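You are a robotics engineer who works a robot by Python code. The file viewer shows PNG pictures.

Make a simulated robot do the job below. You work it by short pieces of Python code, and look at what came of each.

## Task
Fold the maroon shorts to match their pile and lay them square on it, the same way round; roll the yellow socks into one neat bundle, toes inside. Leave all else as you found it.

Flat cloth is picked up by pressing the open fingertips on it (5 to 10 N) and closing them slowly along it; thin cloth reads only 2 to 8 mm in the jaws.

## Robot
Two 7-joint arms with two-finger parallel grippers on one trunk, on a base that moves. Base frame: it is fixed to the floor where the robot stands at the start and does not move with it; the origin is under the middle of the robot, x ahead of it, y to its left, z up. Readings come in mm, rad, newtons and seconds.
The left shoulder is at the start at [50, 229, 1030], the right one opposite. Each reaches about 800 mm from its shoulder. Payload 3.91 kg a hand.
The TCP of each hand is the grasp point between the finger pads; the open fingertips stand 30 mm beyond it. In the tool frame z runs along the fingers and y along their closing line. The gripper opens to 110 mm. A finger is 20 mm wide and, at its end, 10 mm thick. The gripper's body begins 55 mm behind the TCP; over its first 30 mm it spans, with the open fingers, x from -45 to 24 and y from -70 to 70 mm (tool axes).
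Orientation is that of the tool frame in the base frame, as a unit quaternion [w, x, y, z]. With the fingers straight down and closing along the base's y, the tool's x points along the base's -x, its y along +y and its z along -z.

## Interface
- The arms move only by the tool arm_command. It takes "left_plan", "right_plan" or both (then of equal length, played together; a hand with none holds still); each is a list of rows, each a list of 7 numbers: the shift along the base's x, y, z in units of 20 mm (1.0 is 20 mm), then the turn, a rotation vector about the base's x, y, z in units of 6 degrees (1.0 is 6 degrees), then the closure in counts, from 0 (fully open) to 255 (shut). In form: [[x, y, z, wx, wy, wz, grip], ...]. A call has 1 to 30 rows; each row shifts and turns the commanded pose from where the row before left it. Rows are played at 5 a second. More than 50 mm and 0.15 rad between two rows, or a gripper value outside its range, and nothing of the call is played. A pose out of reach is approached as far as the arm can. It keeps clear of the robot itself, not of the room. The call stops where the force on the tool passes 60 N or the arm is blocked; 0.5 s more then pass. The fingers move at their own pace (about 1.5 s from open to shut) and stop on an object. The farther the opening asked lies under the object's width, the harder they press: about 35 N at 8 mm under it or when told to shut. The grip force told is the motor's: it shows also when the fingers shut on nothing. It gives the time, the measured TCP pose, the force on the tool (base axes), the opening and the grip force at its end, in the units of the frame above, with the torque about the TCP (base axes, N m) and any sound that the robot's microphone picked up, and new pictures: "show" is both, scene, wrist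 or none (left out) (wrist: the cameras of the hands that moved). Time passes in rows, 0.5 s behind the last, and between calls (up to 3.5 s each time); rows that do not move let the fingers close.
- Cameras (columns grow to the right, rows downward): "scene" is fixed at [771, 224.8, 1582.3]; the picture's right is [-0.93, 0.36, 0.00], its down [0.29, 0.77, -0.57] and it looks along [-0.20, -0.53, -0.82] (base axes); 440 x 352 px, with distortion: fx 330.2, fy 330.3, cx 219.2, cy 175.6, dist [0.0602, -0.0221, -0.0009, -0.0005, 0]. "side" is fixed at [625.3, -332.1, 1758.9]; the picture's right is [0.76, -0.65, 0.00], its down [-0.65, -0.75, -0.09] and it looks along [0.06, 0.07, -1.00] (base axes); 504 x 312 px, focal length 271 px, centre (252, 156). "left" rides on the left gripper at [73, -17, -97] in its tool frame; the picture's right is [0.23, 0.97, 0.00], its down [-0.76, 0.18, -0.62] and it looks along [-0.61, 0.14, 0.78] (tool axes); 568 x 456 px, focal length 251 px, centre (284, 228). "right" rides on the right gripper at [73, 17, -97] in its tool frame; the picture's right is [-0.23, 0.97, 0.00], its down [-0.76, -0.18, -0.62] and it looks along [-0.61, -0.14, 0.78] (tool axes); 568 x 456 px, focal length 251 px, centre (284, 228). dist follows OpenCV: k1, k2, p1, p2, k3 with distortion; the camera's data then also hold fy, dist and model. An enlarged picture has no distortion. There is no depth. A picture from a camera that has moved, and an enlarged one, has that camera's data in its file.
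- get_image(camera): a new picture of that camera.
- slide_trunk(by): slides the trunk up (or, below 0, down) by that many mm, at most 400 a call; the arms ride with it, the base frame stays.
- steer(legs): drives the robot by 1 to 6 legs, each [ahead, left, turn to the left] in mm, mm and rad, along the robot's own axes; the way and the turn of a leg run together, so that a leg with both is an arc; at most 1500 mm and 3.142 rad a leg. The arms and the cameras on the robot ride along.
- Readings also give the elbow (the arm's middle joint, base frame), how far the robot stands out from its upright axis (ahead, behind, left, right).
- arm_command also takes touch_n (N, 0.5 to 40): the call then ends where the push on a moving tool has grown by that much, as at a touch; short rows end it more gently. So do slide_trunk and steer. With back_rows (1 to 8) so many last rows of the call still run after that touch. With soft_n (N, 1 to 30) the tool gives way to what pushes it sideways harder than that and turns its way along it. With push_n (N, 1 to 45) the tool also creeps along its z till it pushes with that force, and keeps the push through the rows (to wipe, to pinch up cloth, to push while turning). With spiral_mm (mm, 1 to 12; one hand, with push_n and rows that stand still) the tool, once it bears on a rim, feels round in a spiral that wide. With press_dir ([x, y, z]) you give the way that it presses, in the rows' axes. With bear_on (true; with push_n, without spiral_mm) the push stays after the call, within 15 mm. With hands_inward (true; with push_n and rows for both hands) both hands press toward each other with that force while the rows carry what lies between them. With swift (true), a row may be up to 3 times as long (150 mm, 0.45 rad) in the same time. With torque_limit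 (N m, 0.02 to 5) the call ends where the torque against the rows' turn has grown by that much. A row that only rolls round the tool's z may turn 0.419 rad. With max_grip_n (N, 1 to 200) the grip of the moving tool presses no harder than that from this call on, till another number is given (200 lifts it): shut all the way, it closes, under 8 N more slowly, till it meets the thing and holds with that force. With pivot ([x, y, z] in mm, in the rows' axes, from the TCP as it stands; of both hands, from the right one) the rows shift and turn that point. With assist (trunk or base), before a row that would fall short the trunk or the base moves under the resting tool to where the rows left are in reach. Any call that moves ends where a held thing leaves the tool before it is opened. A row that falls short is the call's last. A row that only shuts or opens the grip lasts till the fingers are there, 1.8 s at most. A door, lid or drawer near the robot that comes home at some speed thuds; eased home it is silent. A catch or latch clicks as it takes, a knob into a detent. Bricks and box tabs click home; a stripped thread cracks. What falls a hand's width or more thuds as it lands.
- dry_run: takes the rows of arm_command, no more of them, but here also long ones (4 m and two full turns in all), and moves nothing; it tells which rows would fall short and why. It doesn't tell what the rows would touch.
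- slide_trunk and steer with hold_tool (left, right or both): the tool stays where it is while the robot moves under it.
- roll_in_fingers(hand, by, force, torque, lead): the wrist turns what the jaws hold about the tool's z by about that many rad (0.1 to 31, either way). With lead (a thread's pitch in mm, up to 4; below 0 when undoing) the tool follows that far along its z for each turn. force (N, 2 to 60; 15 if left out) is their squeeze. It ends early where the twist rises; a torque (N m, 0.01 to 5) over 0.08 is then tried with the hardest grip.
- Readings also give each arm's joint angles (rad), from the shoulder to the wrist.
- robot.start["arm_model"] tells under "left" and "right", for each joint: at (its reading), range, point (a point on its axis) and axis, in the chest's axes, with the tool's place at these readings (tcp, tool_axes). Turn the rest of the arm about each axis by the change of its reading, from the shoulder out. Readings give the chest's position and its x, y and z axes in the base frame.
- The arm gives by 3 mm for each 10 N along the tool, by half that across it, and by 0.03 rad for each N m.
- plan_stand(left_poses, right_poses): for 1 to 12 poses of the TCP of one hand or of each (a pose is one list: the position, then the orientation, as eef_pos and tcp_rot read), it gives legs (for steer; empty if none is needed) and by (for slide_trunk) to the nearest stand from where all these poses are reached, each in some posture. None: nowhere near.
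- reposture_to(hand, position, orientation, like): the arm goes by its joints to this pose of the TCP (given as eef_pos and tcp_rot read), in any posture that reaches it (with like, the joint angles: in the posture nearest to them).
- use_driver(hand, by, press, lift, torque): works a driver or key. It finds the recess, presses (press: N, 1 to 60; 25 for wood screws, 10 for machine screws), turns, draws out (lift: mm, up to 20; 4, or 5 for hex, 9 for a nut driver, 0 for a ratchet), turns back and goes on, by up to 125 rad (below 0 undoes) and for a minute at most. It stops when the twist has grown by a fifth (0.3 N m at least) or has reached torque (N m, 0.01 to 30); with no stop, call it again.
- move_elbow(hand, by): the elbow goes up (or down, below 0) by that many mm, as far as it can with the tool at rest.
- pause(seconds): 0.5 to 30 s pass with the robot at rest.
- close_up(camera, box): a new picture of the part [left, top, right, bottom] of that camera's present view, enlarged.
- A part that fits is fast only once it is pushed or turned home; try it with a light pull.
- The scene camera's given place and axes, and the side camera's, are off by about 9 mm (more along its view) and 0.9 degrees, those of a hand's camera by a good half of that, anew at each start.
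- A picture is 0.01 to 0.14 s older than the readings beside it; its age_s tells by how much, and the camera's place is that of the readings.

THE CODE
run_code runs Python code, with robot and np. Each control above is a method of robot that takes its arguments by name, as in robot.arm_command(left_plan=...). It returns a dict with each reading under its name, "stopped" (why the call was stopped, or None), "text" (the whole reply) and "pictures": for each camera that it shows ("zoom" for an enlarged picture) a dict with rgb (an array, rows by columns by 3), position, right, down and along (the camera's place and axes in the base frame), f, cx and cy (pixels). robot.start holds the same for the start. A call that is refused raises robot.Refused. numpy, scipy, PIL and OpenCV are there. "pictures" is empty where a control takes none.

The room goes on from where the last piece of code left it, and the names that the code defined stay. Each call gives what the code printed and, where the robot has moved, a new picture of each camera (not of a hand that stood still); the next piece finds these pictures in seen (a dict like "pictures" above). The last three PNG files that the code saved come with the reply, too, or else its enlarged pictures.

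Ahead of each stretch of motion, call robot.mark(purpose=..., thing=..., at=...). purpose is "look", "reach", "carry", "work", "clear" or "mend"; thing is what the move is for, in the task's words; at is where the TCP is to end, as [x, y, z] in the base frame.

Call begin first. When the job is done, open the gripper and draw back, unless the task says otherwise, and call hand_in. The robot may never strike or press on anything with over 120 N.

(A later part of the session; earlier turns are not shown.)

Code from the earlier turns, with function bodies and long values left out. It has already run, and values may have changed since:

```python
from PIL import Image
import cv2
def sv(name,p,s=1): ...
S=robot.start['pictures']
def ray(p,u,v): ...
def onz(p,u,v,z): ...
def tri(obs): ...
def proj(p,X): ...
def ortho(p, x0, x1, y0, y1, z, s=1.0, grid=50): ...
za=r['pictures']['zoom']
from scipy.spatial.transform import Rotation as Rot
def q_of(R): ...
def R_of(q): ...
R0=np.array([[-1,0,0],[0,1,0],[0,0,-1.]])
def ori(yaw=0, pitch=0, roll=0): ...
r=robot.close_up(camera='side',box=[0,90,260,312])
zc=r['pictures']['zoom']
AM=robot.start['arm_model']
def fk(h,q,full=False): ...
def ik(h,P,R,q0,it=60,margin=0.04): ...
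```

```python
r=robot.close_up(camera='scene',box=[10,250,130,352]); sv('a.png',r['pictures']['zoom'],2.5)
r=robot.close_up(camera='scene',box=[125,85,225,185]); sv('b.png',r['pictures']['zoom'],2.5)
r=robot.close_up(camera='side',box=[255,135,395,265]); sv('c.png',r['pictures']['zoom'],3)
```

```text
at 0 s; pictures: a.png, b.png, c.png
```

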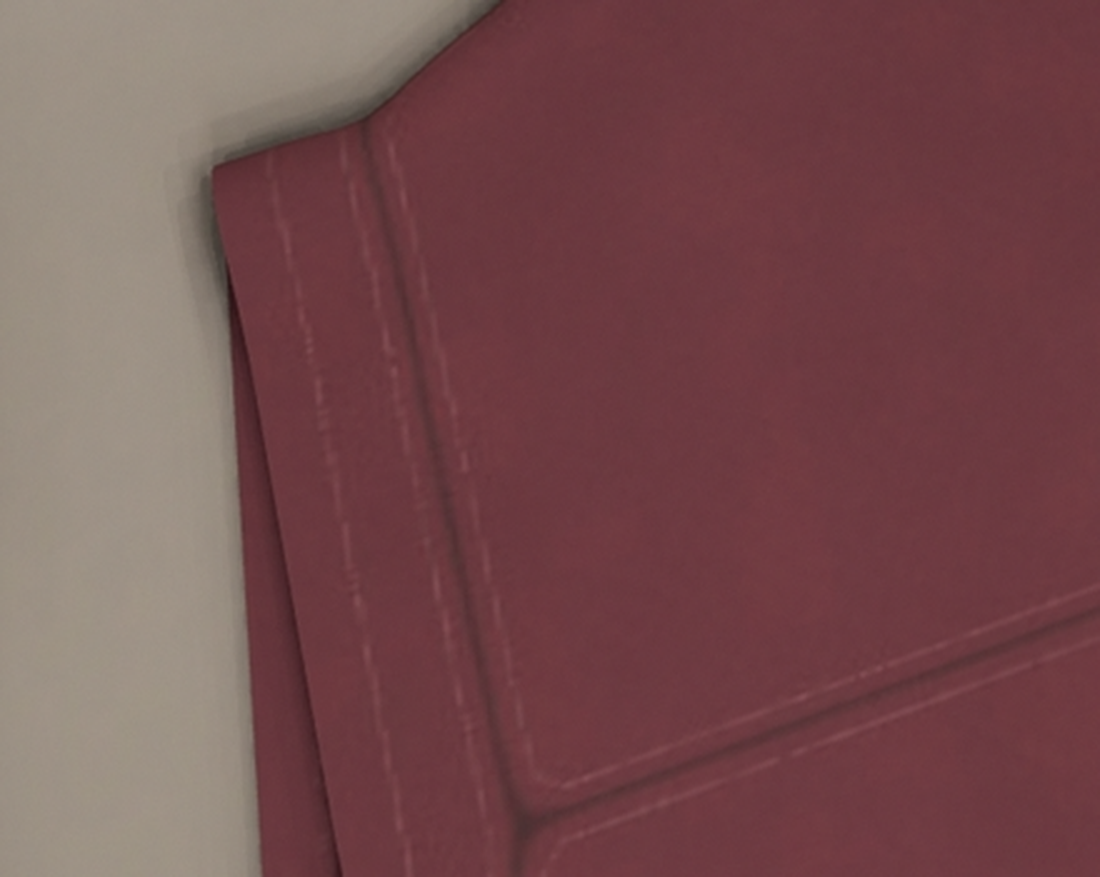

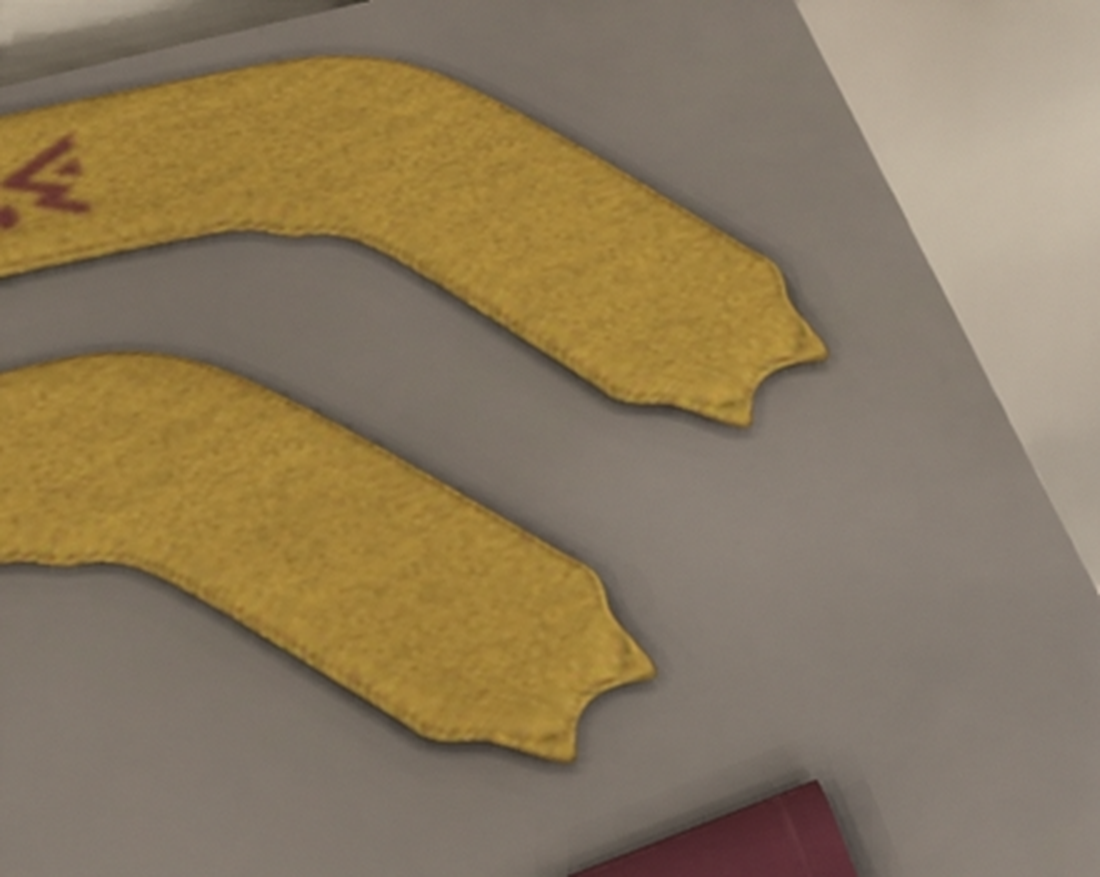

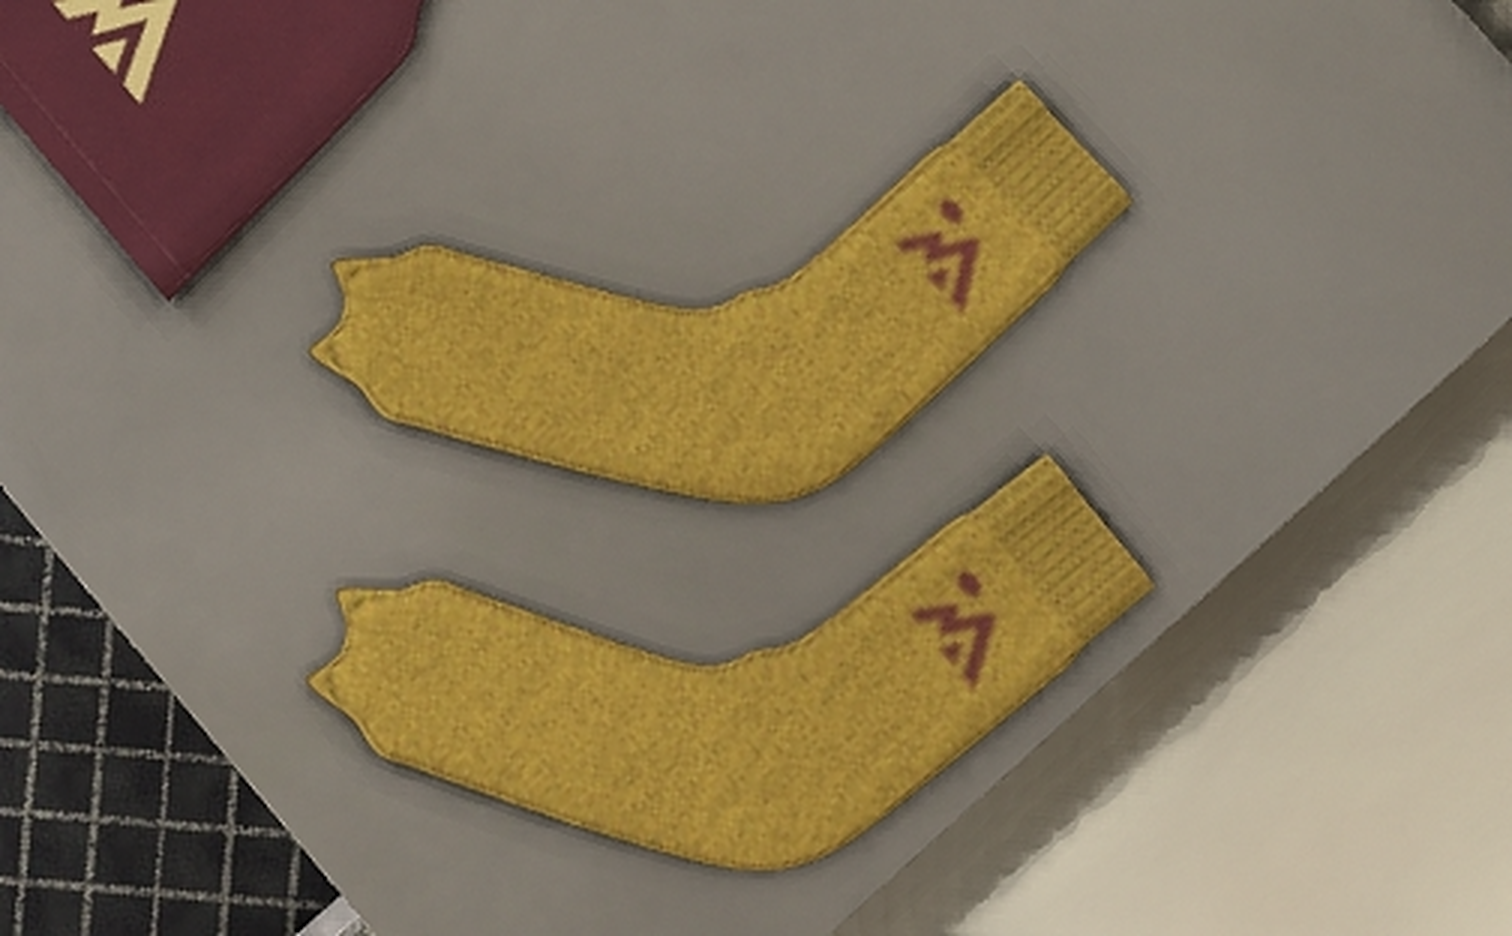

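```python
ST=dict(robot.start)
def upd(r):
    for k,v in r.items():
        if k not in('pictures','text'): ST[k]=v
    return r
def cur(h): return np.array(ST[h+'_eef_pos'],float),R_of(ST[h+'_tcp_rot'])
def brief(r,hs=('left','right')):
    print('t',r.get('clock'),'stopped:',r.get('stopped'),'base',r.get('robot x, y, heading'),'chest',r.get('chest position'))
    for h in hs:
        R=R_of(r[h+'_tcp_rot'])
        print(h,'p',r[h+'_eef_pos'],'tip',(np.array(r[h+'_eef_pos'])+30*R[:,2]).round(1),'z',R[:,2],'y',R[:,1],'F',r[h+'_contact_force'],'w',r[h+'_gripper_width'],'gf',r[h+'_gripper_force'],'q',r[h+'_joint angles'])
    ex=[l for l in r['text'].split('\n') if not any(l.startswith(k) for k in('left_','right_','clock','trunk tr','robot x','stands','chest'))]
    if ex: print(' | '.join(ex))
def rows_from(P0,R0_,poses):
    out=[];p=P0;R=R0_
    for (P,Rn,g) in poses:
        out.append([float(v) for v in np.r_[(np.asarray(P)-p)/20,np.degrees(Rot.from_matrix(Rn@R.T).as_rotvec())/6]]+[float(g)])
        p=np.asarray(P,float);R=Rn
    return out
def slerp(Ra,Rb,s): return Rot.from_rotvec(Rot.from_matrix(Rb@Ra.T).as_rotvec()*s).as_matrix()@Ra
def g_of(w): return float(np.clip(255*(1-w/110),0,255))
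def tochest(P,R,b):
    # b=(x,y,heading deg,chest z)
    Rz=Rot.from_euler('z',b[2],degrees=True).as_matrix()
    return Rz.T@(np.asarray(P,float)-np.array([b[0],b[1],b[3]])),Rz.T@R
def segd(a,b,c,d):
    s=np.linspace(0,1,9)[:,None]; A=a+(b-a)*s; B=c+(d-c)*s
    return np.sqrt(((A[:,None]-B[None])**2).sum(-1)).min()
def links(h,q):
    p,R,pts,_=fk(h,q,True); cam=p+R@np.array([73,-17 if h=='left' else 17,-97])
    return [(pts[1],pts[3],55),(pts[3],pts[5],50),(pts[5],p-60*R[:,2],55),(p-75*R[:,2]-55*R[:,1],p-75*R[:,2]+55*R[:,1],35),(cam,cam,25),(p-50*R[:,2],p+30*R[:,2],25)]
def armgap(ql,qr): return min(segd(a,b,c,d)-r1-r2 for a,b,r1 in links('left',ql) for c,d,r2 in links('right',qr))
def track(h,poses,b,q0=None):
    q=np.array(robot.start[h+'_joint angles']) if q0 is None else q0; out=[];worst=0
    for P,R in poses:
        Pc,Rc=tochest(P,R,b); q,e,a=ik(h,Pc,Rc,q); out.append(q); worst=max(worst,e+3*a)
    return out,worst
ZT=795
def arc(x,y0,y1,H,n,pitch,roll_end,yaw=0):
    ps=[]
    for s in np.linspace(0,1,n):
        tip=np.array([x,y0+(y1-y0)*(1-np.cos(np.pi*s))/2,ZT+H*np.sin(np.pi*s)+10*s])
        R=Rot.from_euler('x',-roll_end*s,degrees=True).as_matrix()@ori(yaw,pitch)
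        ps.append((tip-30*R[:,2],R))
    return ps
import itertools,time
t=time.time();res=[]
for far,near in(('left','right'),('right','left')):
  sg=-1 if far=='left' else 1
  for hd,by,cz in itertools.product((15,30,45),(-100,-50,0,50,100,150),(980,1030)):
    b=(290,by,sg*hd,cz)
    qf,ef=track(far,arc(1060,-155,195,150,5,35,25),b)
    if ef>30: continue
    qn,en=track(near,arc(645,-270,310,220,5,10,25),b)
    gap=min(armgap(*( (a,c) if far=='left' else (c,a))) for a,c in zip(qf,qn))
    res.append((round(ef+en,1),far,b,round(ef,1),round(en,1),round(gap)))
for r_ in sorted(res)[:25]: print(r_)
print(time.time()-t)
```

```text
(np.float64(298.2), 'right', (290, 0, 45, 1030), np.float64(0.2), np.float64(298.0), 8)
(np.float64(310.4), 'left', (290, 100, -45, 980), np.float64(0.1), np.float64(310.3), -65)
(np.float64(312.3), 'right', (290, -50, 45, 1030), np.float64(23.8), np.float64(288.5), 37)
(np.float64(320.4), 'right', (290, 50, 30, 980), np.float64(14.9), np.float64(305.4), 62)
(np.float64(349.0), 'left', (290, 50, -45, 980), np.float64(0.1), np.float64(348.9), -66)
(np.float64(371.2), 'right', (290, 50, 45, 980), np.float64(0.0), np.float64(371.2), -44)
(np.float64(375.1), 'left', (290, 50, -45, 1030), np.float64(0.2), np.float64(374.9), -69)
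(np.float64(388.3), 'right', (290, 50, 30, 1030), np.float64(17.9), np.float64(370.4), 28)
(np.float64(389.3), 'left', (290, 0, -45, 980), np.float64(0.1), np.float64(389.2), -84)
(np.float64(411.3), 'left', (290, -50, -15, 980), np.float64(10.4), np.float64(400.9), 53)
(np.float64(411.4), 'right', (290, 100, 45, 980), np.float64(0.0), np.float64(411.4), -46)
(np.float64(411.9), 'right', (290, 50, 45, 1030), np.float64(0.0), np.float64(411.9), -21)
(np.float64(414.2), 'left', (290, 0, -45, 1030), np.float64(0.2), np.float64(413.9), -89)
(np.float64(422.0), 'right', (290, 150, 45, 980), np.float64(0.2), np.float64(421.8), -76)
(np.float64(423.1), 'left', (290, 0, -30, 980), np.float64(0.2), np.float64(422.9), 62)
(np.float64(424.1), 'right', (290, 100, 30, 1030), np.float64(0.2), np.float64(423.9), 53)
(np.float64(424.9), 'right', (290, 150, 15, 980), np.float64(18.4), np.float64(406.5), 29)
(np.float64(428.8), 'right', (290, 100, 45, 1030), np.float64(0.2), np.float64(428.6), -50)
(np.float64(431.0), 'left', (290, -50, -45, 980), np.float64(0.2), np.float64(430.8), -72)
(np.float64(437.3), 'right', (290, -50, 45, 980), np.float64(21.2), np.float64(416.1), 24)
(np.float64(440.5), 'left', (290, -50, -30, 980), np.float64(0.1), np.float64(440.5), 44)
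(np.float64(452.1), 'left', (290, -100, -30, 980), np.float64(0.1), np.float64(452.1), -36)
(np.float64(454.6), 'left', (290, -50, -45, 1030), np.float64(0.2), np.float64(454.4), -91)
(np.float64(473.8), 'left', (290, -100, -45, 980), np.float64(0.0), np.float64(473.7), -74)
(np.float64(487.2), 'right', (290, 0, 45, 980), np.float64(0.1), np.float64(487.1), 19)
17.888323307037354
at 0 s; pictures: none, as the robot has not moved
```

```python
def line(h,P,R,g,n=None,g0=None,vmax=42,wmax=7.5,start=None):
    P0,Ra=cur(h) if start is None else start
    ang=np.degrees(np.linalg.norm(Rot.from_matrix(R@Ra.T).as_rotvec()))
    if n is None: n=int(max(2,np.ceil(1.3*max(np.linalg.norm(np.asarray(P)-P0)/vmax,ang/wmax))))
    s=np.arange(1,n+1)/n; s=0.5*s+0.5*(1-np.cos(np.pi*s))/2
    return [(P0+(np.asarray(P)-P0)*u,slerp(Ra,R,u),g) for u in s]
def plan(L=None,Rr=None):
    kw={}
    if L is not None: kw['left_plan']=rows_from(*cur('left'),L)
    if Rr is not None: kw['right_plan']=rows_from(*cur('right'),Rr)
    return kw
L=line('left',[400,530,1120],ori(0,15),0)
d=robot.dry_run(**plan(L)); print(len(L),d['text'])
```

```text
16 left hand would fall short: row 15, 16 (row 15: joint 6, 7 at its end (1 is at the shoulder); short by 9.0 mm and 0.0 rad; another posture of the arm reaches the last pose; with assist the robot looks for a place from which the rows are in reach)
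at 0 s; pictures: scene, side
```

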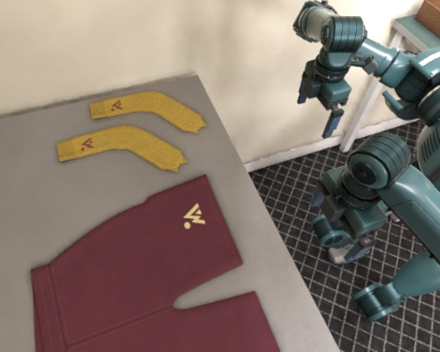

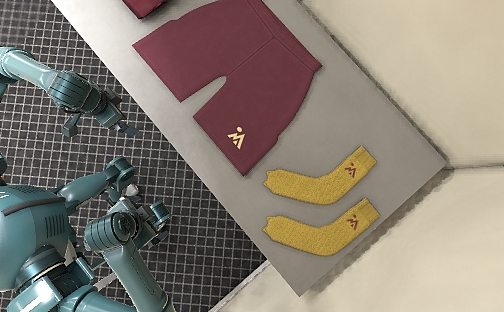

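```python
def tool(yaw,px=0,py=0):
    # yaw about the fingers, then lean the fingers to +x by px and to +y by py (degrees)
    return Rot.from_euler('x',py,degrees=True).as_matrix()@Rot.from_euler('y',-px,degrees=True).as_matrix()@ori(yaw)
def seed(h,yaw):
    q=np.array(robot.start[h+'_joint angles']); q[6]+=np.radians(yaw)*(1 if h=='left' else -1); return q
def arc2(x,y0,y1,H,n,yaw,px,r0,r1):
    ps=[]
    for s in np.linspace(0,1,n):
        tip=np.array([x,y0+(y1-y0)*(1-np.cos(np.pi*s))/2,ZT+H*np.sin(np.pi*s)+10*s])
        R=tool(yaw,px,r0+(r1-r0)*s); ps.append((tip-30*R[:,2],R))
    return ps
def track2(h,poses,bs,q0):
    q=q0;out=[];es=[]
    for (P,R),b in zip(poses,bs):
        Pc,Rc=tochest(P,R,b); q,e,a=ik(h,Pc,Rc,q,it=40); out.append(q); es.append(e+3*a)
    return out,np.array(es)
t=time.time();res=[]
for far,near in(('left','right'),('right','left')):
  sg=-1 if far=='left' else 1
  yf=180 if far=='left' else -180
  for hd,by,cz in itertools.product((15,30,45),(-150,-75,0,75,150),(980,1030)):
    b=(300,by,sg*hd,cz)
    qf,ef=track2(far,arc2(1060,-155,195,150,5,yf,40,0,-25),[b]*5,seed(far,yf))
    if ef.max()>30: continue
    for yn,pn,r0 in((180,0,0),(180,-20,0),(90,0,0),(90,0,25)):
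        yn=-np.sign(yf)*yn
        qn,en=track2(near,arc2(645,-270,310,220,5,yn,pn,r0,-25),[b]*5,seed(near,yn))
        gap=min(armgap(*( (a,c) if far=='left' else (c,a))) for a,c in zip(qf,qn))
        res.append((round(float(ef.max()+en.max()),1),far,b,yn,pn,r0,ef.round().tolist(),en.round().tolist(),round(gap)))
for r_ in sorted(res)[:25]: print(r_)
print(time.time()-t)
```

```text
(262.1, 'right', (300, -75, 45, 1030), np.int64(90), 0, 0, [0.0, 0.0, 0.0, 0.0, 27.0], [235.0, 118.0, 0.0, 0.0, 0.0], 24)
(262.1, 'right', (300, -75, 45, 1030), np.int64(180), 0, 0, [0.0, 0.0, 0.0, 0.0, 27.0], [235.0, 118.0, 0.0, 0.0, 0.0], 19)
(278.3, 'right', (300, 0, 30, 1030), np.int64(90), 0, 0, [0.0, 0.0, 0.0, 0.0, 30.0], [248.0, 154.0, 0.0, 0.0, 0.0], 53)
(278.3, 'right', (300, 0, 30, 1030), np.int64(180), 0, 0, [0.0, 0.0, 0.0, 0.0, 30.0], [248.0, 154.0, 0.0, 0.0, 0.0], 60)
(287.3, 'left', (300, 75, -30, 980), np.int64(-180), 0, 0, [1.0, 0.0, 0.0, 0.0, 0.0], [0.0, 0.0, 0.0, 224.0, 286.0], 63)
(288.3, 'left', (300, 75, -30, 980), np.int64(-90), 0, 0, [1.0, 0.0, 0.0, 0.0, 0.0], [0.0, 0.0, 0.0, 223.0, 287.0], 64)
(302.4, 'left', (300, 75, -30, 1030), np.int64(-180), 0, 0, [5.0, 0.0, 0.0, 0.0, 0.0], [0.0, 0.0, 0.0, 216.0, 297.0], 95)
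(303.2, 'left', (300, 75, -30, 980), np.int64(-90), 0, 25, [1.0, 0.0, 0.0, 0.0, 0.0], [0.0, 0.0, 0.0, 206.0, 302.0], 64)
(305.0, 'right', (300, 75, 30, 1030), np.int64(90), 0, 0, [0.0, 0.0, 0.0, 0.0, 0.0], [305.0, 267.0, 0.0, 0.0, 0.0], 74)
(305.0, 'right', (300, 75, 30, 1030), np.int64(180), 0, 0, [0.0, 0.0, 0.0, 0.0, 0.0], [305.0, 267.0, 0.0, 0.0, 0.0], 77)
(305.4, 'right', (300, 0, 45, 1030), np.int64(90), 0, 0, [0.0, 0.0, 0.0, 0.0, 0.0], [305.0, 199.0, 0.0, 0.0, 0.0], 5)
(305.4, 'right', (300, 0, 45, 1030), np.int64(180), 0, 0, [0.0, 0.0, 0.0, 0.0, 0.0], [305.0, 199.0, 0.0, 0.0, 0.0], 23)
(309.1, 'left', (300, 0, -15, 980), np.int64(-90), 0, 25, [21.0, 0.0, 0.0, 0.0, 0.0], [0.0, 0.0, 0.0, 214.0, 288.0], 88)
(320.1, 'right', (300, 0, 30, 980), np.int64(180), -20, 0, [0.0, 0.0, 0.0, 0.0, 26.0], [294.0, 201.0, 0.0, 0.0, 0.0], 63)
(321.9, 'left', (300, 75, -30, 1030), np.int64(-90), 0, 0, [5.0, 0.0, 0.0, 0.0, 0.0], [0.0, 0.0, 0.0, 216.0, 317.0], 82)
(340.2, 'left', (300, 75, -45, 980), np.int64(-90), 0, 25, [0.0, 0.0, 0.0, 0.0, 0.0], [0.0, 0.0, 18.0, 209.0, 340.0], -71)
(340.4, 'left', (300, 75, -45, 980), np.int64(-180), 0, 0, [0.0, 0.0, 0.0, 0.0, 0.0], [0.0, 0.0, 57.0, 202.0, 340.0], -59)
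(340.4, 'left', (300, 75, -45, 980), np.int64(-90), 0, 0, [0.0, 0.0, 0.0, 0.0, 0.0], [0.0, 0.0, 57.0, 202.0, 340.0], -59)
(351.7, 'left', (300, 0, -15, 980), np.int64(-180), -20, 0, [21.0, 0.0, 0.0, 0.0, 0.0], [0.0, 0.0, 13.0, 208.0, 330.0], 63)
(354.2, 'right', (300, -75, 45, 980), np.int64(90), 0, 25, [0.0, 0.0, 0.0, 0.0, 19.0], [336.0, 233.0, 0.0, 0.0, 0.0], 45)
(359.1, 'right', (300, -75, 45, 980), np.int64(90), 0, 0, [0.0, 0.0, 0.0, 0.0, 19.0], [341.0, 160.0, 0.0, 0.0, 0.0], 61)
(359.1, 'right', (300, -75, 45, 980), np.int64(180), 0, 0, [0.0, 0.0, 0.0, 0.0, 19.0], [341.0, 160.0, 0.0, 0.0, 0.0], 61)
(360.5, 'right', (300, -75, 45, 980), np.int64(180), -20, 0, [0.0, 0.0, 0.0, 0.0, 19.0], [342.0, 210.0, 36.0, 5.0, 2.0], 81)
(362.9, 'right', (300, 0, 45, 1030), np.int64(180), -20, 0, [0.0, 0.0, 0.0, 0.0, 0.0], [363.0, 300.0, 80.0, 0.0, 0.0], 100)
(369.6, 'right', (300, 0, 30, 980), np.int64(90), 0, 25, [0.0, 0.0, 0.0, 0.0, 26.0], [344.0, 256.0, 0.0, 0.0, 0.0], 77)
32.62503242492676
at 0 s; pictures: none, as the robot has not moved
```

```python
r=robot.close_up(camera='side',box=[0,170,150,312]); z1=r['pictures']['zoom']
r=robot.close_up(camera='scene',box=[350,60,440,300]); z2=r['pictures']['zoom']
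def overlay(p,s,polys):
    im=np.array(Image.fromarray(p['rgb']).resize((int(p['rgb'].shape[1]*s),int(p['rgb'].shape[0]*s)),Image.LANCZOS))
    for pts,c in polys:
        uv=(proj(p,np.array(pts,float))*s).round().astype(np.int32)
        cv2.polylines(im,[uv],False,c,1)
    return im
def box(x,y,z): return [[-x,-y,z],[x,-y,z],[x,y,z],[-x,y,z],[-x,-y,z]]
pl=[(box(100,180,700),(255,0,0)),(box(100,180,800),(0,255,0)),(box(130,165,1030),(255,255,0))]
sv('a.png',overlay(z1,3,pl)); sv('b.png',overlay(z2,3,pl))
```

```text
at 0 s; pictures: a.png, b.png
```

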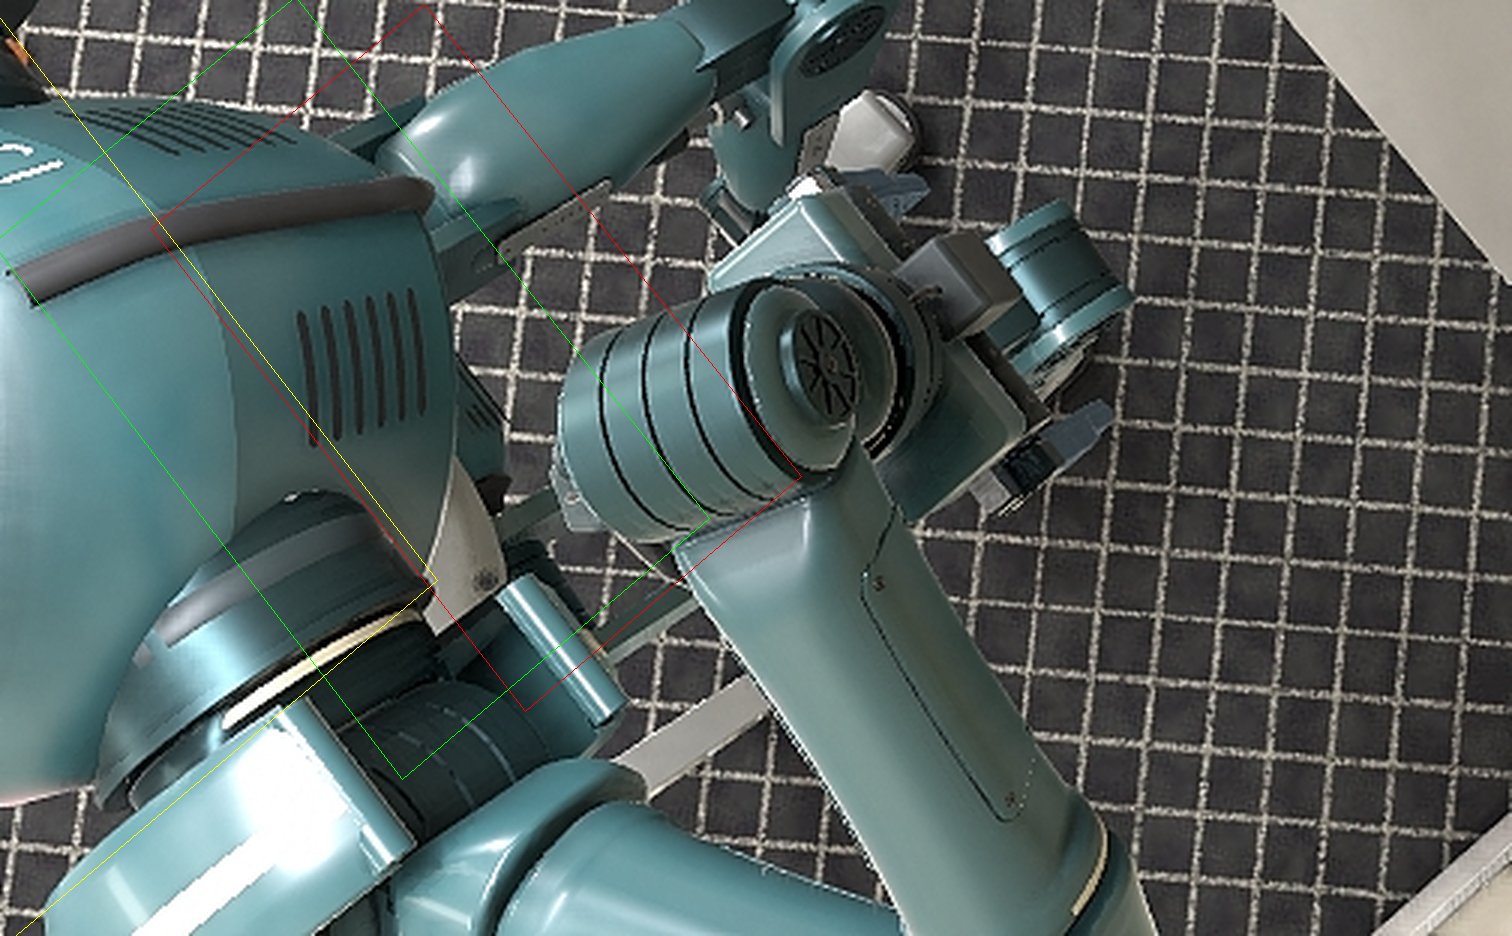

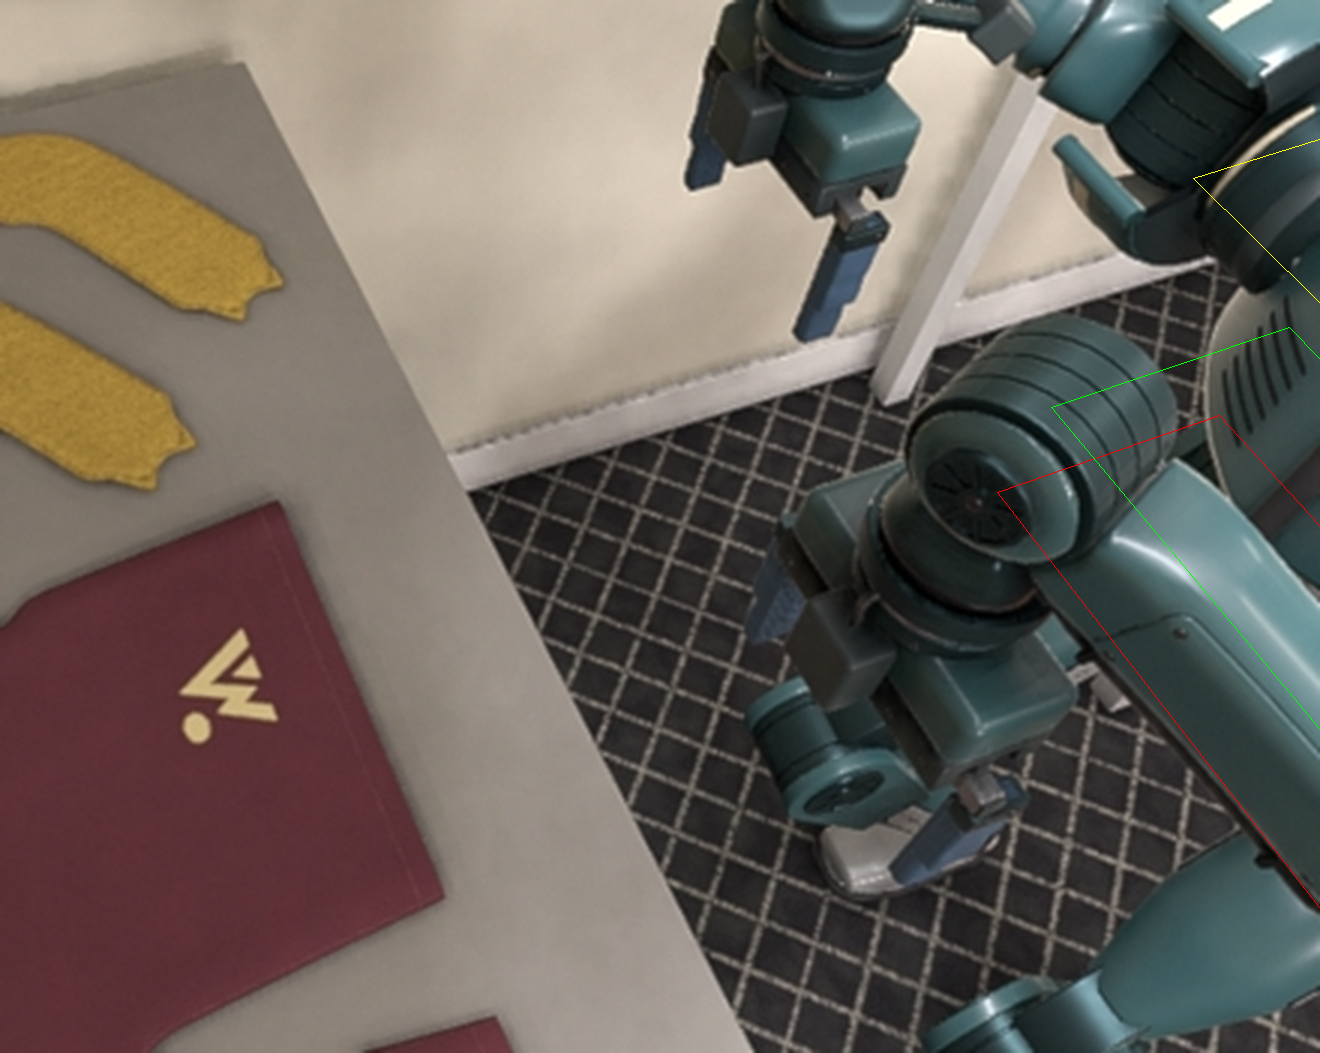

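```python
t=time.time();res=[]
def foldpath(x,y0,y1,H,yaw,px0,px1,r1,n=7):
    ps=[]
    for s in np.linspace(0,1,n):
        tip=np.array([x,y0+(y1-y0)*(1-np.cos(np.pi*s))/2,ZT+H*np.sin(np.pi*s)+10*s])
        R=tool(yaw,px0+(px1-px0)*s,r1*s); ps.append((tip-30*R[:,2],R))
    return ps
for hd,by0,by1 in itertools.product((-20,-30,-40),(0,60),(350,420)):
    bs=[(320,by0,hd,1010)]*4+[(320,by1,hd,1010)]*4
    def dup(p): return p[:4]+p[3:]
    for pf in (25,35):
      qf,ef=track2('left',dup(foldpath(1062,-155,195,130,180,pf,pf,-40)),bs,seed('left',180-hd))
      for yn in (0,-180):
        qn,en=track2('right',dup(foldpath(645,-270,310,210,yn,0,0,-40)),bs,seed('right',yn-hd))
        gap=min(armgap(a,c) for a,c in zip(qf,qn))
        res.append((round(float(ef.max()+en.max()),1),hd,by0,by1,pf,yn,ef.round().tolist(),en.round().tolist(),round(gap)))
for r_ in sorted(res)[:25]: print(r_)
print(time.time()-t)
```

```text
(98.2, -30, 60, 420, 35, 0, [0.0, 0.0, 0.0, 0.0, 91.0, 4.0, 0.0, 0.0], [0.0, 0.0, 0.0, 0.0, 0.0, 0.0, 0.0, 7.0], 27)
(98.3, -30, 60, 420, 35, -180, [0.0, 0.0, 0.0, 0.0, 91.0, 4.0, 0.0, 0.0], [0.0, 0.0, 0.0, 0.0, 0.0, 0.0, 0.0, 7.0], 27)
(99.0, -20, 60, 350, 35, -180, [37.0, 3.0, 0.0, 0.0, 77.0, 0.0, 0.0, 0.0], [0.0, 0.0, 0.0, 0.0, 0.0, 0.0, 0.0, 22.0], 7)
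(99.0, -20, 60, 350, 35, 0, [37.0, 3.0, 0.0, 0.0, 77.0, 0.0, 0.0, 0.0], [0.0, 0.0, 0.0, 0.0, 0.0, 0.0, 0.0, 22.0], 7)
(103.1, -20, 0, 350, 35, -180, [0.0, 0.0, 0.0, 0.0, 82.0, 0.0, 0.0, 0.0], [0.0, 0.0, 0.0, 2.0, 0.0, 0.0, 0.0, 22.0], 7)
(103.1, -20, 0, 350, 35, 0, [0.0, 0.0, 0.0, 0.0, 82.0, 0.0, 0.0, 0.0], [0.0, 0.0, 0.0, 2.0, 0.0, 0.0, 0.0, 22.0], 7)
(106.6, -30, 60, 350, 35, 0, [0.0, 0.0, 0.0, 0.0, 38.0, 0.0, 0.0, 0.0], [0.0, 0.0, 0.0, 0.0, 0.0, 0.0, 5.0, 69.0], 47)
(106.7, -30, 60, 350, 35, -180, [0.0, 0.0, 0.0, 0.0, 38.0, 0.0, 0.0, 0.0], [0.0, 0.0, 0.0, 0.0, 0.0, 0.0, 5.0, 69.0], 47)
(110.6, -30, 60, 420, 25, -180, [20.0, 0.0, 0.0, 0.0, 104.0, 28.0, 30.0, 52.0], [0.0, 0.0, 0.0, 0.0, 0.0, 0.0, 0.0, 7.0], -57)
(110.6, -30, 60, 420, 25, 0, [20.0, 0.0, 0.0, 0.0, 104.0, 28.0, 30.0, 52.0], [0.0, 0.0, 0.0, 0.0, 0.0, 0.0, 0.0, 7.0], -57)
(116.2, -40, 60, 350, 35, 0, [0.0, 0.0, 0.0, 0.0, 0.0, 0.0, 0.0, 0.0], [0.0, 0.0, 0.0, 47.0, 0.0, 0.0, 54.0, 116.0], 60)
(116.3, -40, 0, 350, 35, -180, [0.0, 0.0, 0.0, 0.0, 0.0, 0.0, 0.0, 0.0], [0.0, 0.0, 0.0, 105.0, 0.0, 0.0, 54.0, 116.0], 60)
(116.3, -40, 0, 350, 35, 0, [0.0, 0.0, 0.0, 0.0, 0.0, 0.0, 0.0, 0.0], [0.0, 0.0, 0.0, 105.0, 0.0, 0.0, 54.0, 116.0], 60)
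(116.3, -40, 60, 350, 35, -180, [0.0, 0.0, 0.0, 0.0, 0.0, 0.0, 0.0, 0.0], [0.0, 0.0, 0.0, 47.0, 0.0, 0.0, 54.0, 116.0], 60)
(120.2, -40, 60, 420, 25, 0, [0.0, 0.0, 0.0, 0.0, 68.0, 0.0, 0.0, 0.0], [0.0, 0.0, 0.0, 47.0, 0.0, 0.0, 0.0, 53.0], 55)
(120.3, -40, 60, 420, 25, -180, [0.0, 0.0, 0.0, 0.0, 68.0, 0.0, 0.0, 0.0], [0.0, 0.0, 0.0, 47.0, 0.0, 0.0, 0.0, 53.0], 55)
(120.6, -20, 0, 350, 25, -180, [25.0, 0.0, 0.0, 0.0, 99.0, 27.0, 23.0, 41.0], [0.0, 0.0, 0.0, 2.0, 0.0, 0.0, 0.0, 22.0], -80)
(120.6, -20, 0, 350, 25, 0, [25.0, 0.0, 0.0, 0.0, 99.0, 27.0, 23.0, 41.0], [0.0, 0.0, 0.0, 2.0, 0.0, 0.0, 0.0, 22.0], -80)
(125.0, -20, 60, 350, 25, -180, [62.0, 35.0, 0.0, 0.0, 103.0, 31.0, 0.0, 0.0], [0.0, 0.0, 0.0, 0.0, 0.0, 0.0, 0.0, 22.0], -3)
(125.0, -20, 60, 350, 25, 0, [62.0, 35.0, 0.0, 0.0, 103.0, 31.0, 0.0, 0.0], [0.0, 0.0, 0.0, 0.0, 0.0, 0.0, 0.0, 22.0], -3)
(129.0, -30, 0, 350, 25, 0, [0.0, 0.0, 0.0, 0.0, 60.0, 0.0, 0.0, 0.0], [0.0, 0.0, 0.0, 54.0, 0.0, 0.0, 5.0, 69.0], 44)
(129.1, -30, 0, 350, 25, -180, [0.0, 0.0, 0.0, 0.0, 60.0, 0.0, 0.0, 0.0], [0.0, 0.0, 0.0, 54.0, 0.0, 0.0, 5.0, 69.0], 44)
(133.9, -40, 60, 350, 25, -180, [0.0, 0.0, 0.0, 0.0, 18.0, 0.0, 0.0, 0.0], [0.0, 0.0, 0.0, 47.0, 0.0, 0.0, 54.0, 116.0], 60)
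(133.9, -40, 60, 350, 25, 0, [0.0, 0.0, 0.0, 0.0, 18.0, 0.0, 0.0, 0.0], [0.0, 0.0, 0.0, 47.0, 0.0, 0.0, 54.0, 116.0], 60)
(141.2, -30, 0, 420, 35, -180, [0.0, 0.0, 0.0, 0.0, 87.0, 4.0, 0.0, 0.0], [0.0, 0.0, 0.0, 54.0, 0.0, 0.0, 0.0, 7.0], 26)
12.381550073623657
at 0 s; pictures: none, as the robot has not moved
```

```python
B=(320,60,-30,0)
Pl,Rl=tochest([810,470,1100],tool(180,24,10),B)
print(Pl,Rl[:,2])
P0,Ra=cur('left')
n=30;L=[]
Rres=Rl@ori(210).T
for i in range(1,n+1):
    s=i/n; u=0.5*s+0.5*(1-np.cos(np.pi*s))/2; w=0.85*s+0.15*(1-np.cos(np.pi*s))/2
    L.append((P0+(Pl-P0)*u+np.array([60,40,0])*np.sin(np.pi*u),slerp(np.eye(3),Rres,u)@ori(210*w),g_of(110)))
Pr,Rr_=tochest([640,-275,990],tool(0,0,0),B)
Rp=line('right',Pr,Rr_,g_of(60),n=30)
kw=plan(L,Rp)
print(np.abs(np.array(kw['left_plan'])[:,3:6]).max(0), Pr)
print(robot.dry_run(**kw)['text'])
```

```text
[ 219.35  600.07 1100.  ] [ 0.27  0.34 -0.9 ]
[0.21 0.42 1.22] [ 444.63 -130.12  990.  ]
left hand would fall short: row 20, 21, 22, 23, 24, 25, 26, 27, 28, 29, 30 (row 20: joint 1, 6 at its end (1 is at the shoulder); short by 13.0 mm and 0.07 rad; another posture of the arm reaches the last pose; with assist the robot looks for a place from which the rows are in reach)
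at 0 s; pictures: scene, side
```

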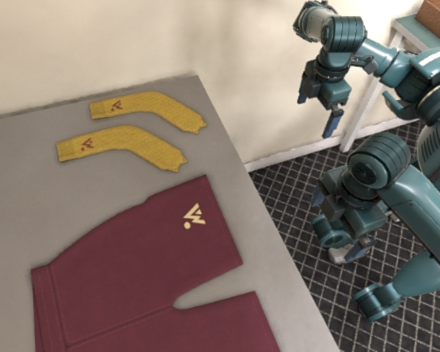

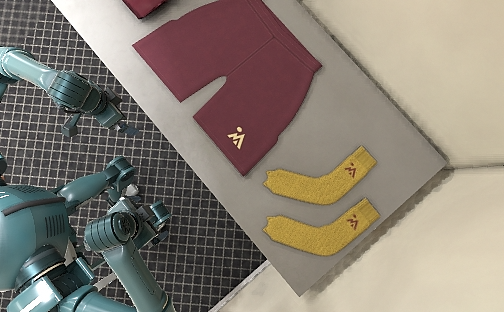

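```python
def handcam(h,P,R):
    p0=robot.start['pictures'][h]; Rs=R_of(robot.start[h+'_tcp_rot']); Ps=np.array(robot.start[h+'_eef_pos'])
    T=R@Rs.T
    return dict(position=np.asarray(P)+T@(p0['position']-Ps),right=T@p0['right'],down=T@p0['down'],along=T@p0['along'],f=p0['f'],cx=p0['cx'],cy=p0['cy'])
pile=np.array([[700,400,825],[700,710,825],[945,710,825],[945,400,825]])
def lookplan(Pw,Rw,yaw=210):
    Pl,Rl=tochest(Pw,Rw,B); P0,Ra=cur('left'); L=[];n=30
    Rres=Rl@ori(yaw).T
    for i in range(1,n+1):
        s=i/n; u=0.5*s+0.5*(1-np.cos(np.pi*s))/2; w=0.85*s+0.15*(1-np.cos(np.pi*s))/2
        L.append((P0+(Pl-P0)*u+np.array([70,30,0])*np.sin(np.pi*u),slerp(np.eye(3),Rres,u)@ori(yaw*w),g_of(110)))
    return L
for Pw,px,py in (([850,400,1070],20,28),([870,430,1060],20,22),([850,380,1090],22,32),([880,450,1080],15,20)):
    Rw=tool(180,px,py)
    print(Pw,px,py,proj(handcam('left',Pw,Rw),pile).round().tolist())
    print(robot.dry_run(**plan(lookplan(Pw,Rw),Rp))['text'])
```

```text
[850, 400, 1070] 20 28 [[325.0, 284.0], [173.0, 223.0], [185.0, 84.0], [376.0, 116.0]]
left hand would fall short: row 24, 25, 26, 27, 28, 29, 30 (row 24: joint 1, 6 at its end (1 is at the shoulder); short by 13.0 mm and 0.087 rad; another posture of the arm reaches the last pose; with assist the robot looks for a place from which the rows are in reach)
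[870, 430, 1060] 20 22 [[323.0, 299.0], [158.0, 239.0], [168.0, 91.0], [375.0, 133.0]]
left hand would fall short: row 24, 25, 26, 27, 28, 29, 30 (row 24: joint 1, 6 at its end (1 is at the shoulder); short by 11.0 mm and 0.052 rad; another posture of the arm reaches the last pose; with assist the robot looks for a place from which the rows are in reach)
[850, 380, 1090] 22 32 [[326.0, 285.0], [188.0, 227.0], [202.0, 100.0], [373.0, 126.0]]
left hand would fall short: row 24, 25, 26, 27, 28, 29, 30 (row 24: joint 1, 6 at its end (1 is at the shoulder); short by 4.0 mm and 0.017 rad; another posture of the arm reaches the last pose; with assist the robot looks for a place from which the rows are in reach)
[880, 450, 1080] 15 20 [[331.0, 284.0], [171.0, 227.0], [179.0, 80.0], [387.0, 129.0]]
left hand would fall short: row 24, 25, 26, 27, 28, 29, 30 (row 24: joint 1, 6 at its end (1 is at the shoulder); short by 18.0 mm and 0.105 rad; another posture of the arm reaches the last pose; with assist the robot looks for a place from which the rows are in reach)
at 0 s; pictures: scene, side
```

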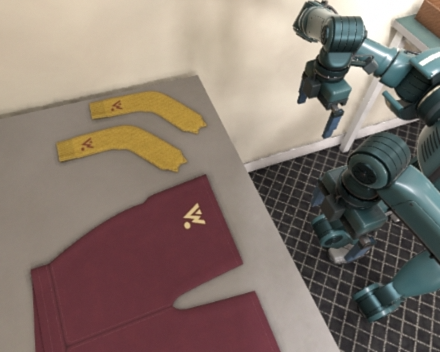

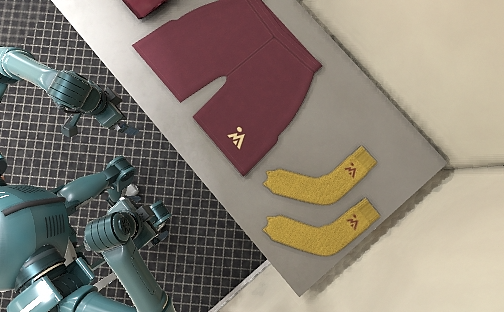

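```python
B=(320,60,0,0)
for Pw,px,py in (([820,450,1090],25,18),([810,430,1100],28,22),([800,480,1100],30,14)):
    Rw=tool(180,px,py)
    print(Pw,px,py,proj(handcam('left',Pw,Rw),pile).round().tolist())
    Pl,Rl=tochest(Pw,Rw,B); P0,Ra=cur('left'); L=[];n=26
    Rres=Rl@ori(180).T
    for i in range(1,n+1):
        s=i/n; u=0.5*s+0.5*(1-np.cos(np.pi*s))/2; w=0.85*s+0.15*(1-np.cos(np.pi*s))/2
        L.append((P0+(Pl-P0)*u,slerp(np.eye(3),Rres,u)@ori(180*w),0))
    print(robot.dry_run(**plan(L))['text'])
```

```text
[820, 450, 1090] 25 18 [[334.0, 277.0], [162.0, 229.0], [177.0, 80.0], [379.0, 114.0]]
every row is in reach
[810, 430, 1100] 28 22 [[334.0, 279.0], [170.0, 232.0], [188.0, 94.0], [374.0, 118.0]]
every row is in reach
[800, 480, 1100] 30 14 [[342.0, 279.0], [162.0, 237.0], [183.0, 88.0], [380.0, 121.0]]
every row is in reach
at 0 s; pictures: scene, side
```

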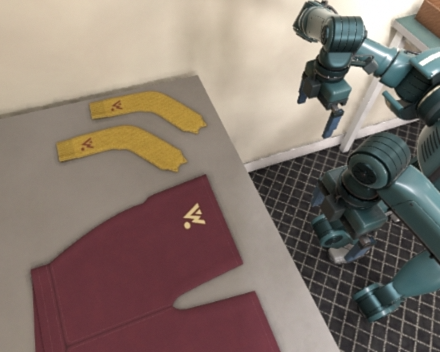

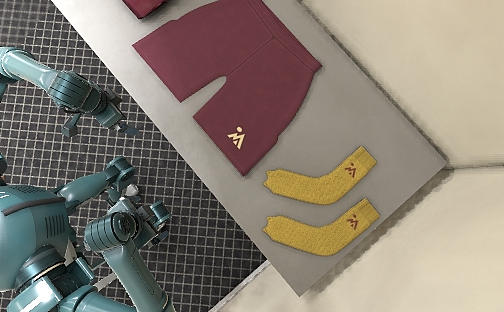

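```python
Pw=[815,450,1095];Rw=tool(180,20,24)
print(proj(handcam('left',Pw,Rw),pile).round().tolist())
Pl,Rl=tochest(Pw,Rw,B); P0,Ra=cur('left'); L=[];n=26
Rres=Rl@ori(180).T
for i in range(1,n+1):
    s=i/n; u=0.5*s+0.5*(1-np.cos(np.pi*s))/2; w=0.85*s+0.15*(1-np.cos(np.pi*s))/2
    L.append((P0+(Pl-P0)*u,slerp(np.eye(3),Rres,u)@ori(180*w),0))
d=robot.dry_run(**plan(L))['text']; print(d)
if 'every row' in d:
    robot.mark(purpose='look',thing='pile of shorts',at=Pw)
    r=upd(robot.arm_command(**plan(L))); brief(r)
    r=upd(robot.steer(legs=[[320,62,0.004]])); brief(r); print(r['stands out'])
    PL1=robot.get_image(camera='left')['pictures']['left']
    sv('a.png',PL1,2); sv('b.png',ortho(PL1,600,1100,300,850,825,2))
```

```text
[[354.0, 266.0], [190.0, 211.0], [206.0, 64.0], [411.0, 95.0]]
every row is in reach
t 5.7 stopped: None base [-0.2, -1.6, -0.004] chest [-0.8, 0.2, 1028.9]
left p [495.0, 391.7, 1094.3] tip [ 505.3  403.2 1068.6] z [ 0.34  0.38 -0.86] y [ 0.   -0.91 -0.41] F [0.3, 0.4, 0.9] w 110.0 gf 0.0 q [2.405, 0.951, -1.986, 1.604, -1.641, 1.747, 0.422]
right p [351.6, -222.2, 1041.5] tip [ 351.5 -222.2 1011.5] z [-0.  0. -1.] y [0. 1. 0.] F [-0.3, 0.0, -0.4] w 110.2 gf 0.1 q [1.873, 0.93, -1.222, 2.002, -1.124, 2.011, -1.936]
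left joints allow a turn about the tool's z of: [3.316, -2.443]
t 8.1 stopped: None base [326.7, 62.5, 0.005] chest [325.1, 62.4, 1028.1]
left p [818.3, 455.6, 1095.4] tip [ 828.5  467.1 1069.6] z [ 0.34  0.38 -0.86] y [ 0.   -0.91 -0.41] F [-0.8, 0.4, -0.1] w 110.0 gf 0.1 q [2.405, 0.949, -1.986, 1.606, -1.641, 1.747, 0.421]
right p [677.6, -158.4, 1040.8] tip [ 677.6 -158.4 1010.8] z [ 0.  0. -1.] y [-0.01  1.    0.  ] F [0.2, -0.3, 0.2] w 110.2 gf 0.1 q [1.873, 0.93, -1.222, 2.002, -1.124, 2.011, -1.936]
[552.0, 295.0, 540.0, 534.0]
at 8 s; pictures: scene, right, left, side, a.png, b.png
```

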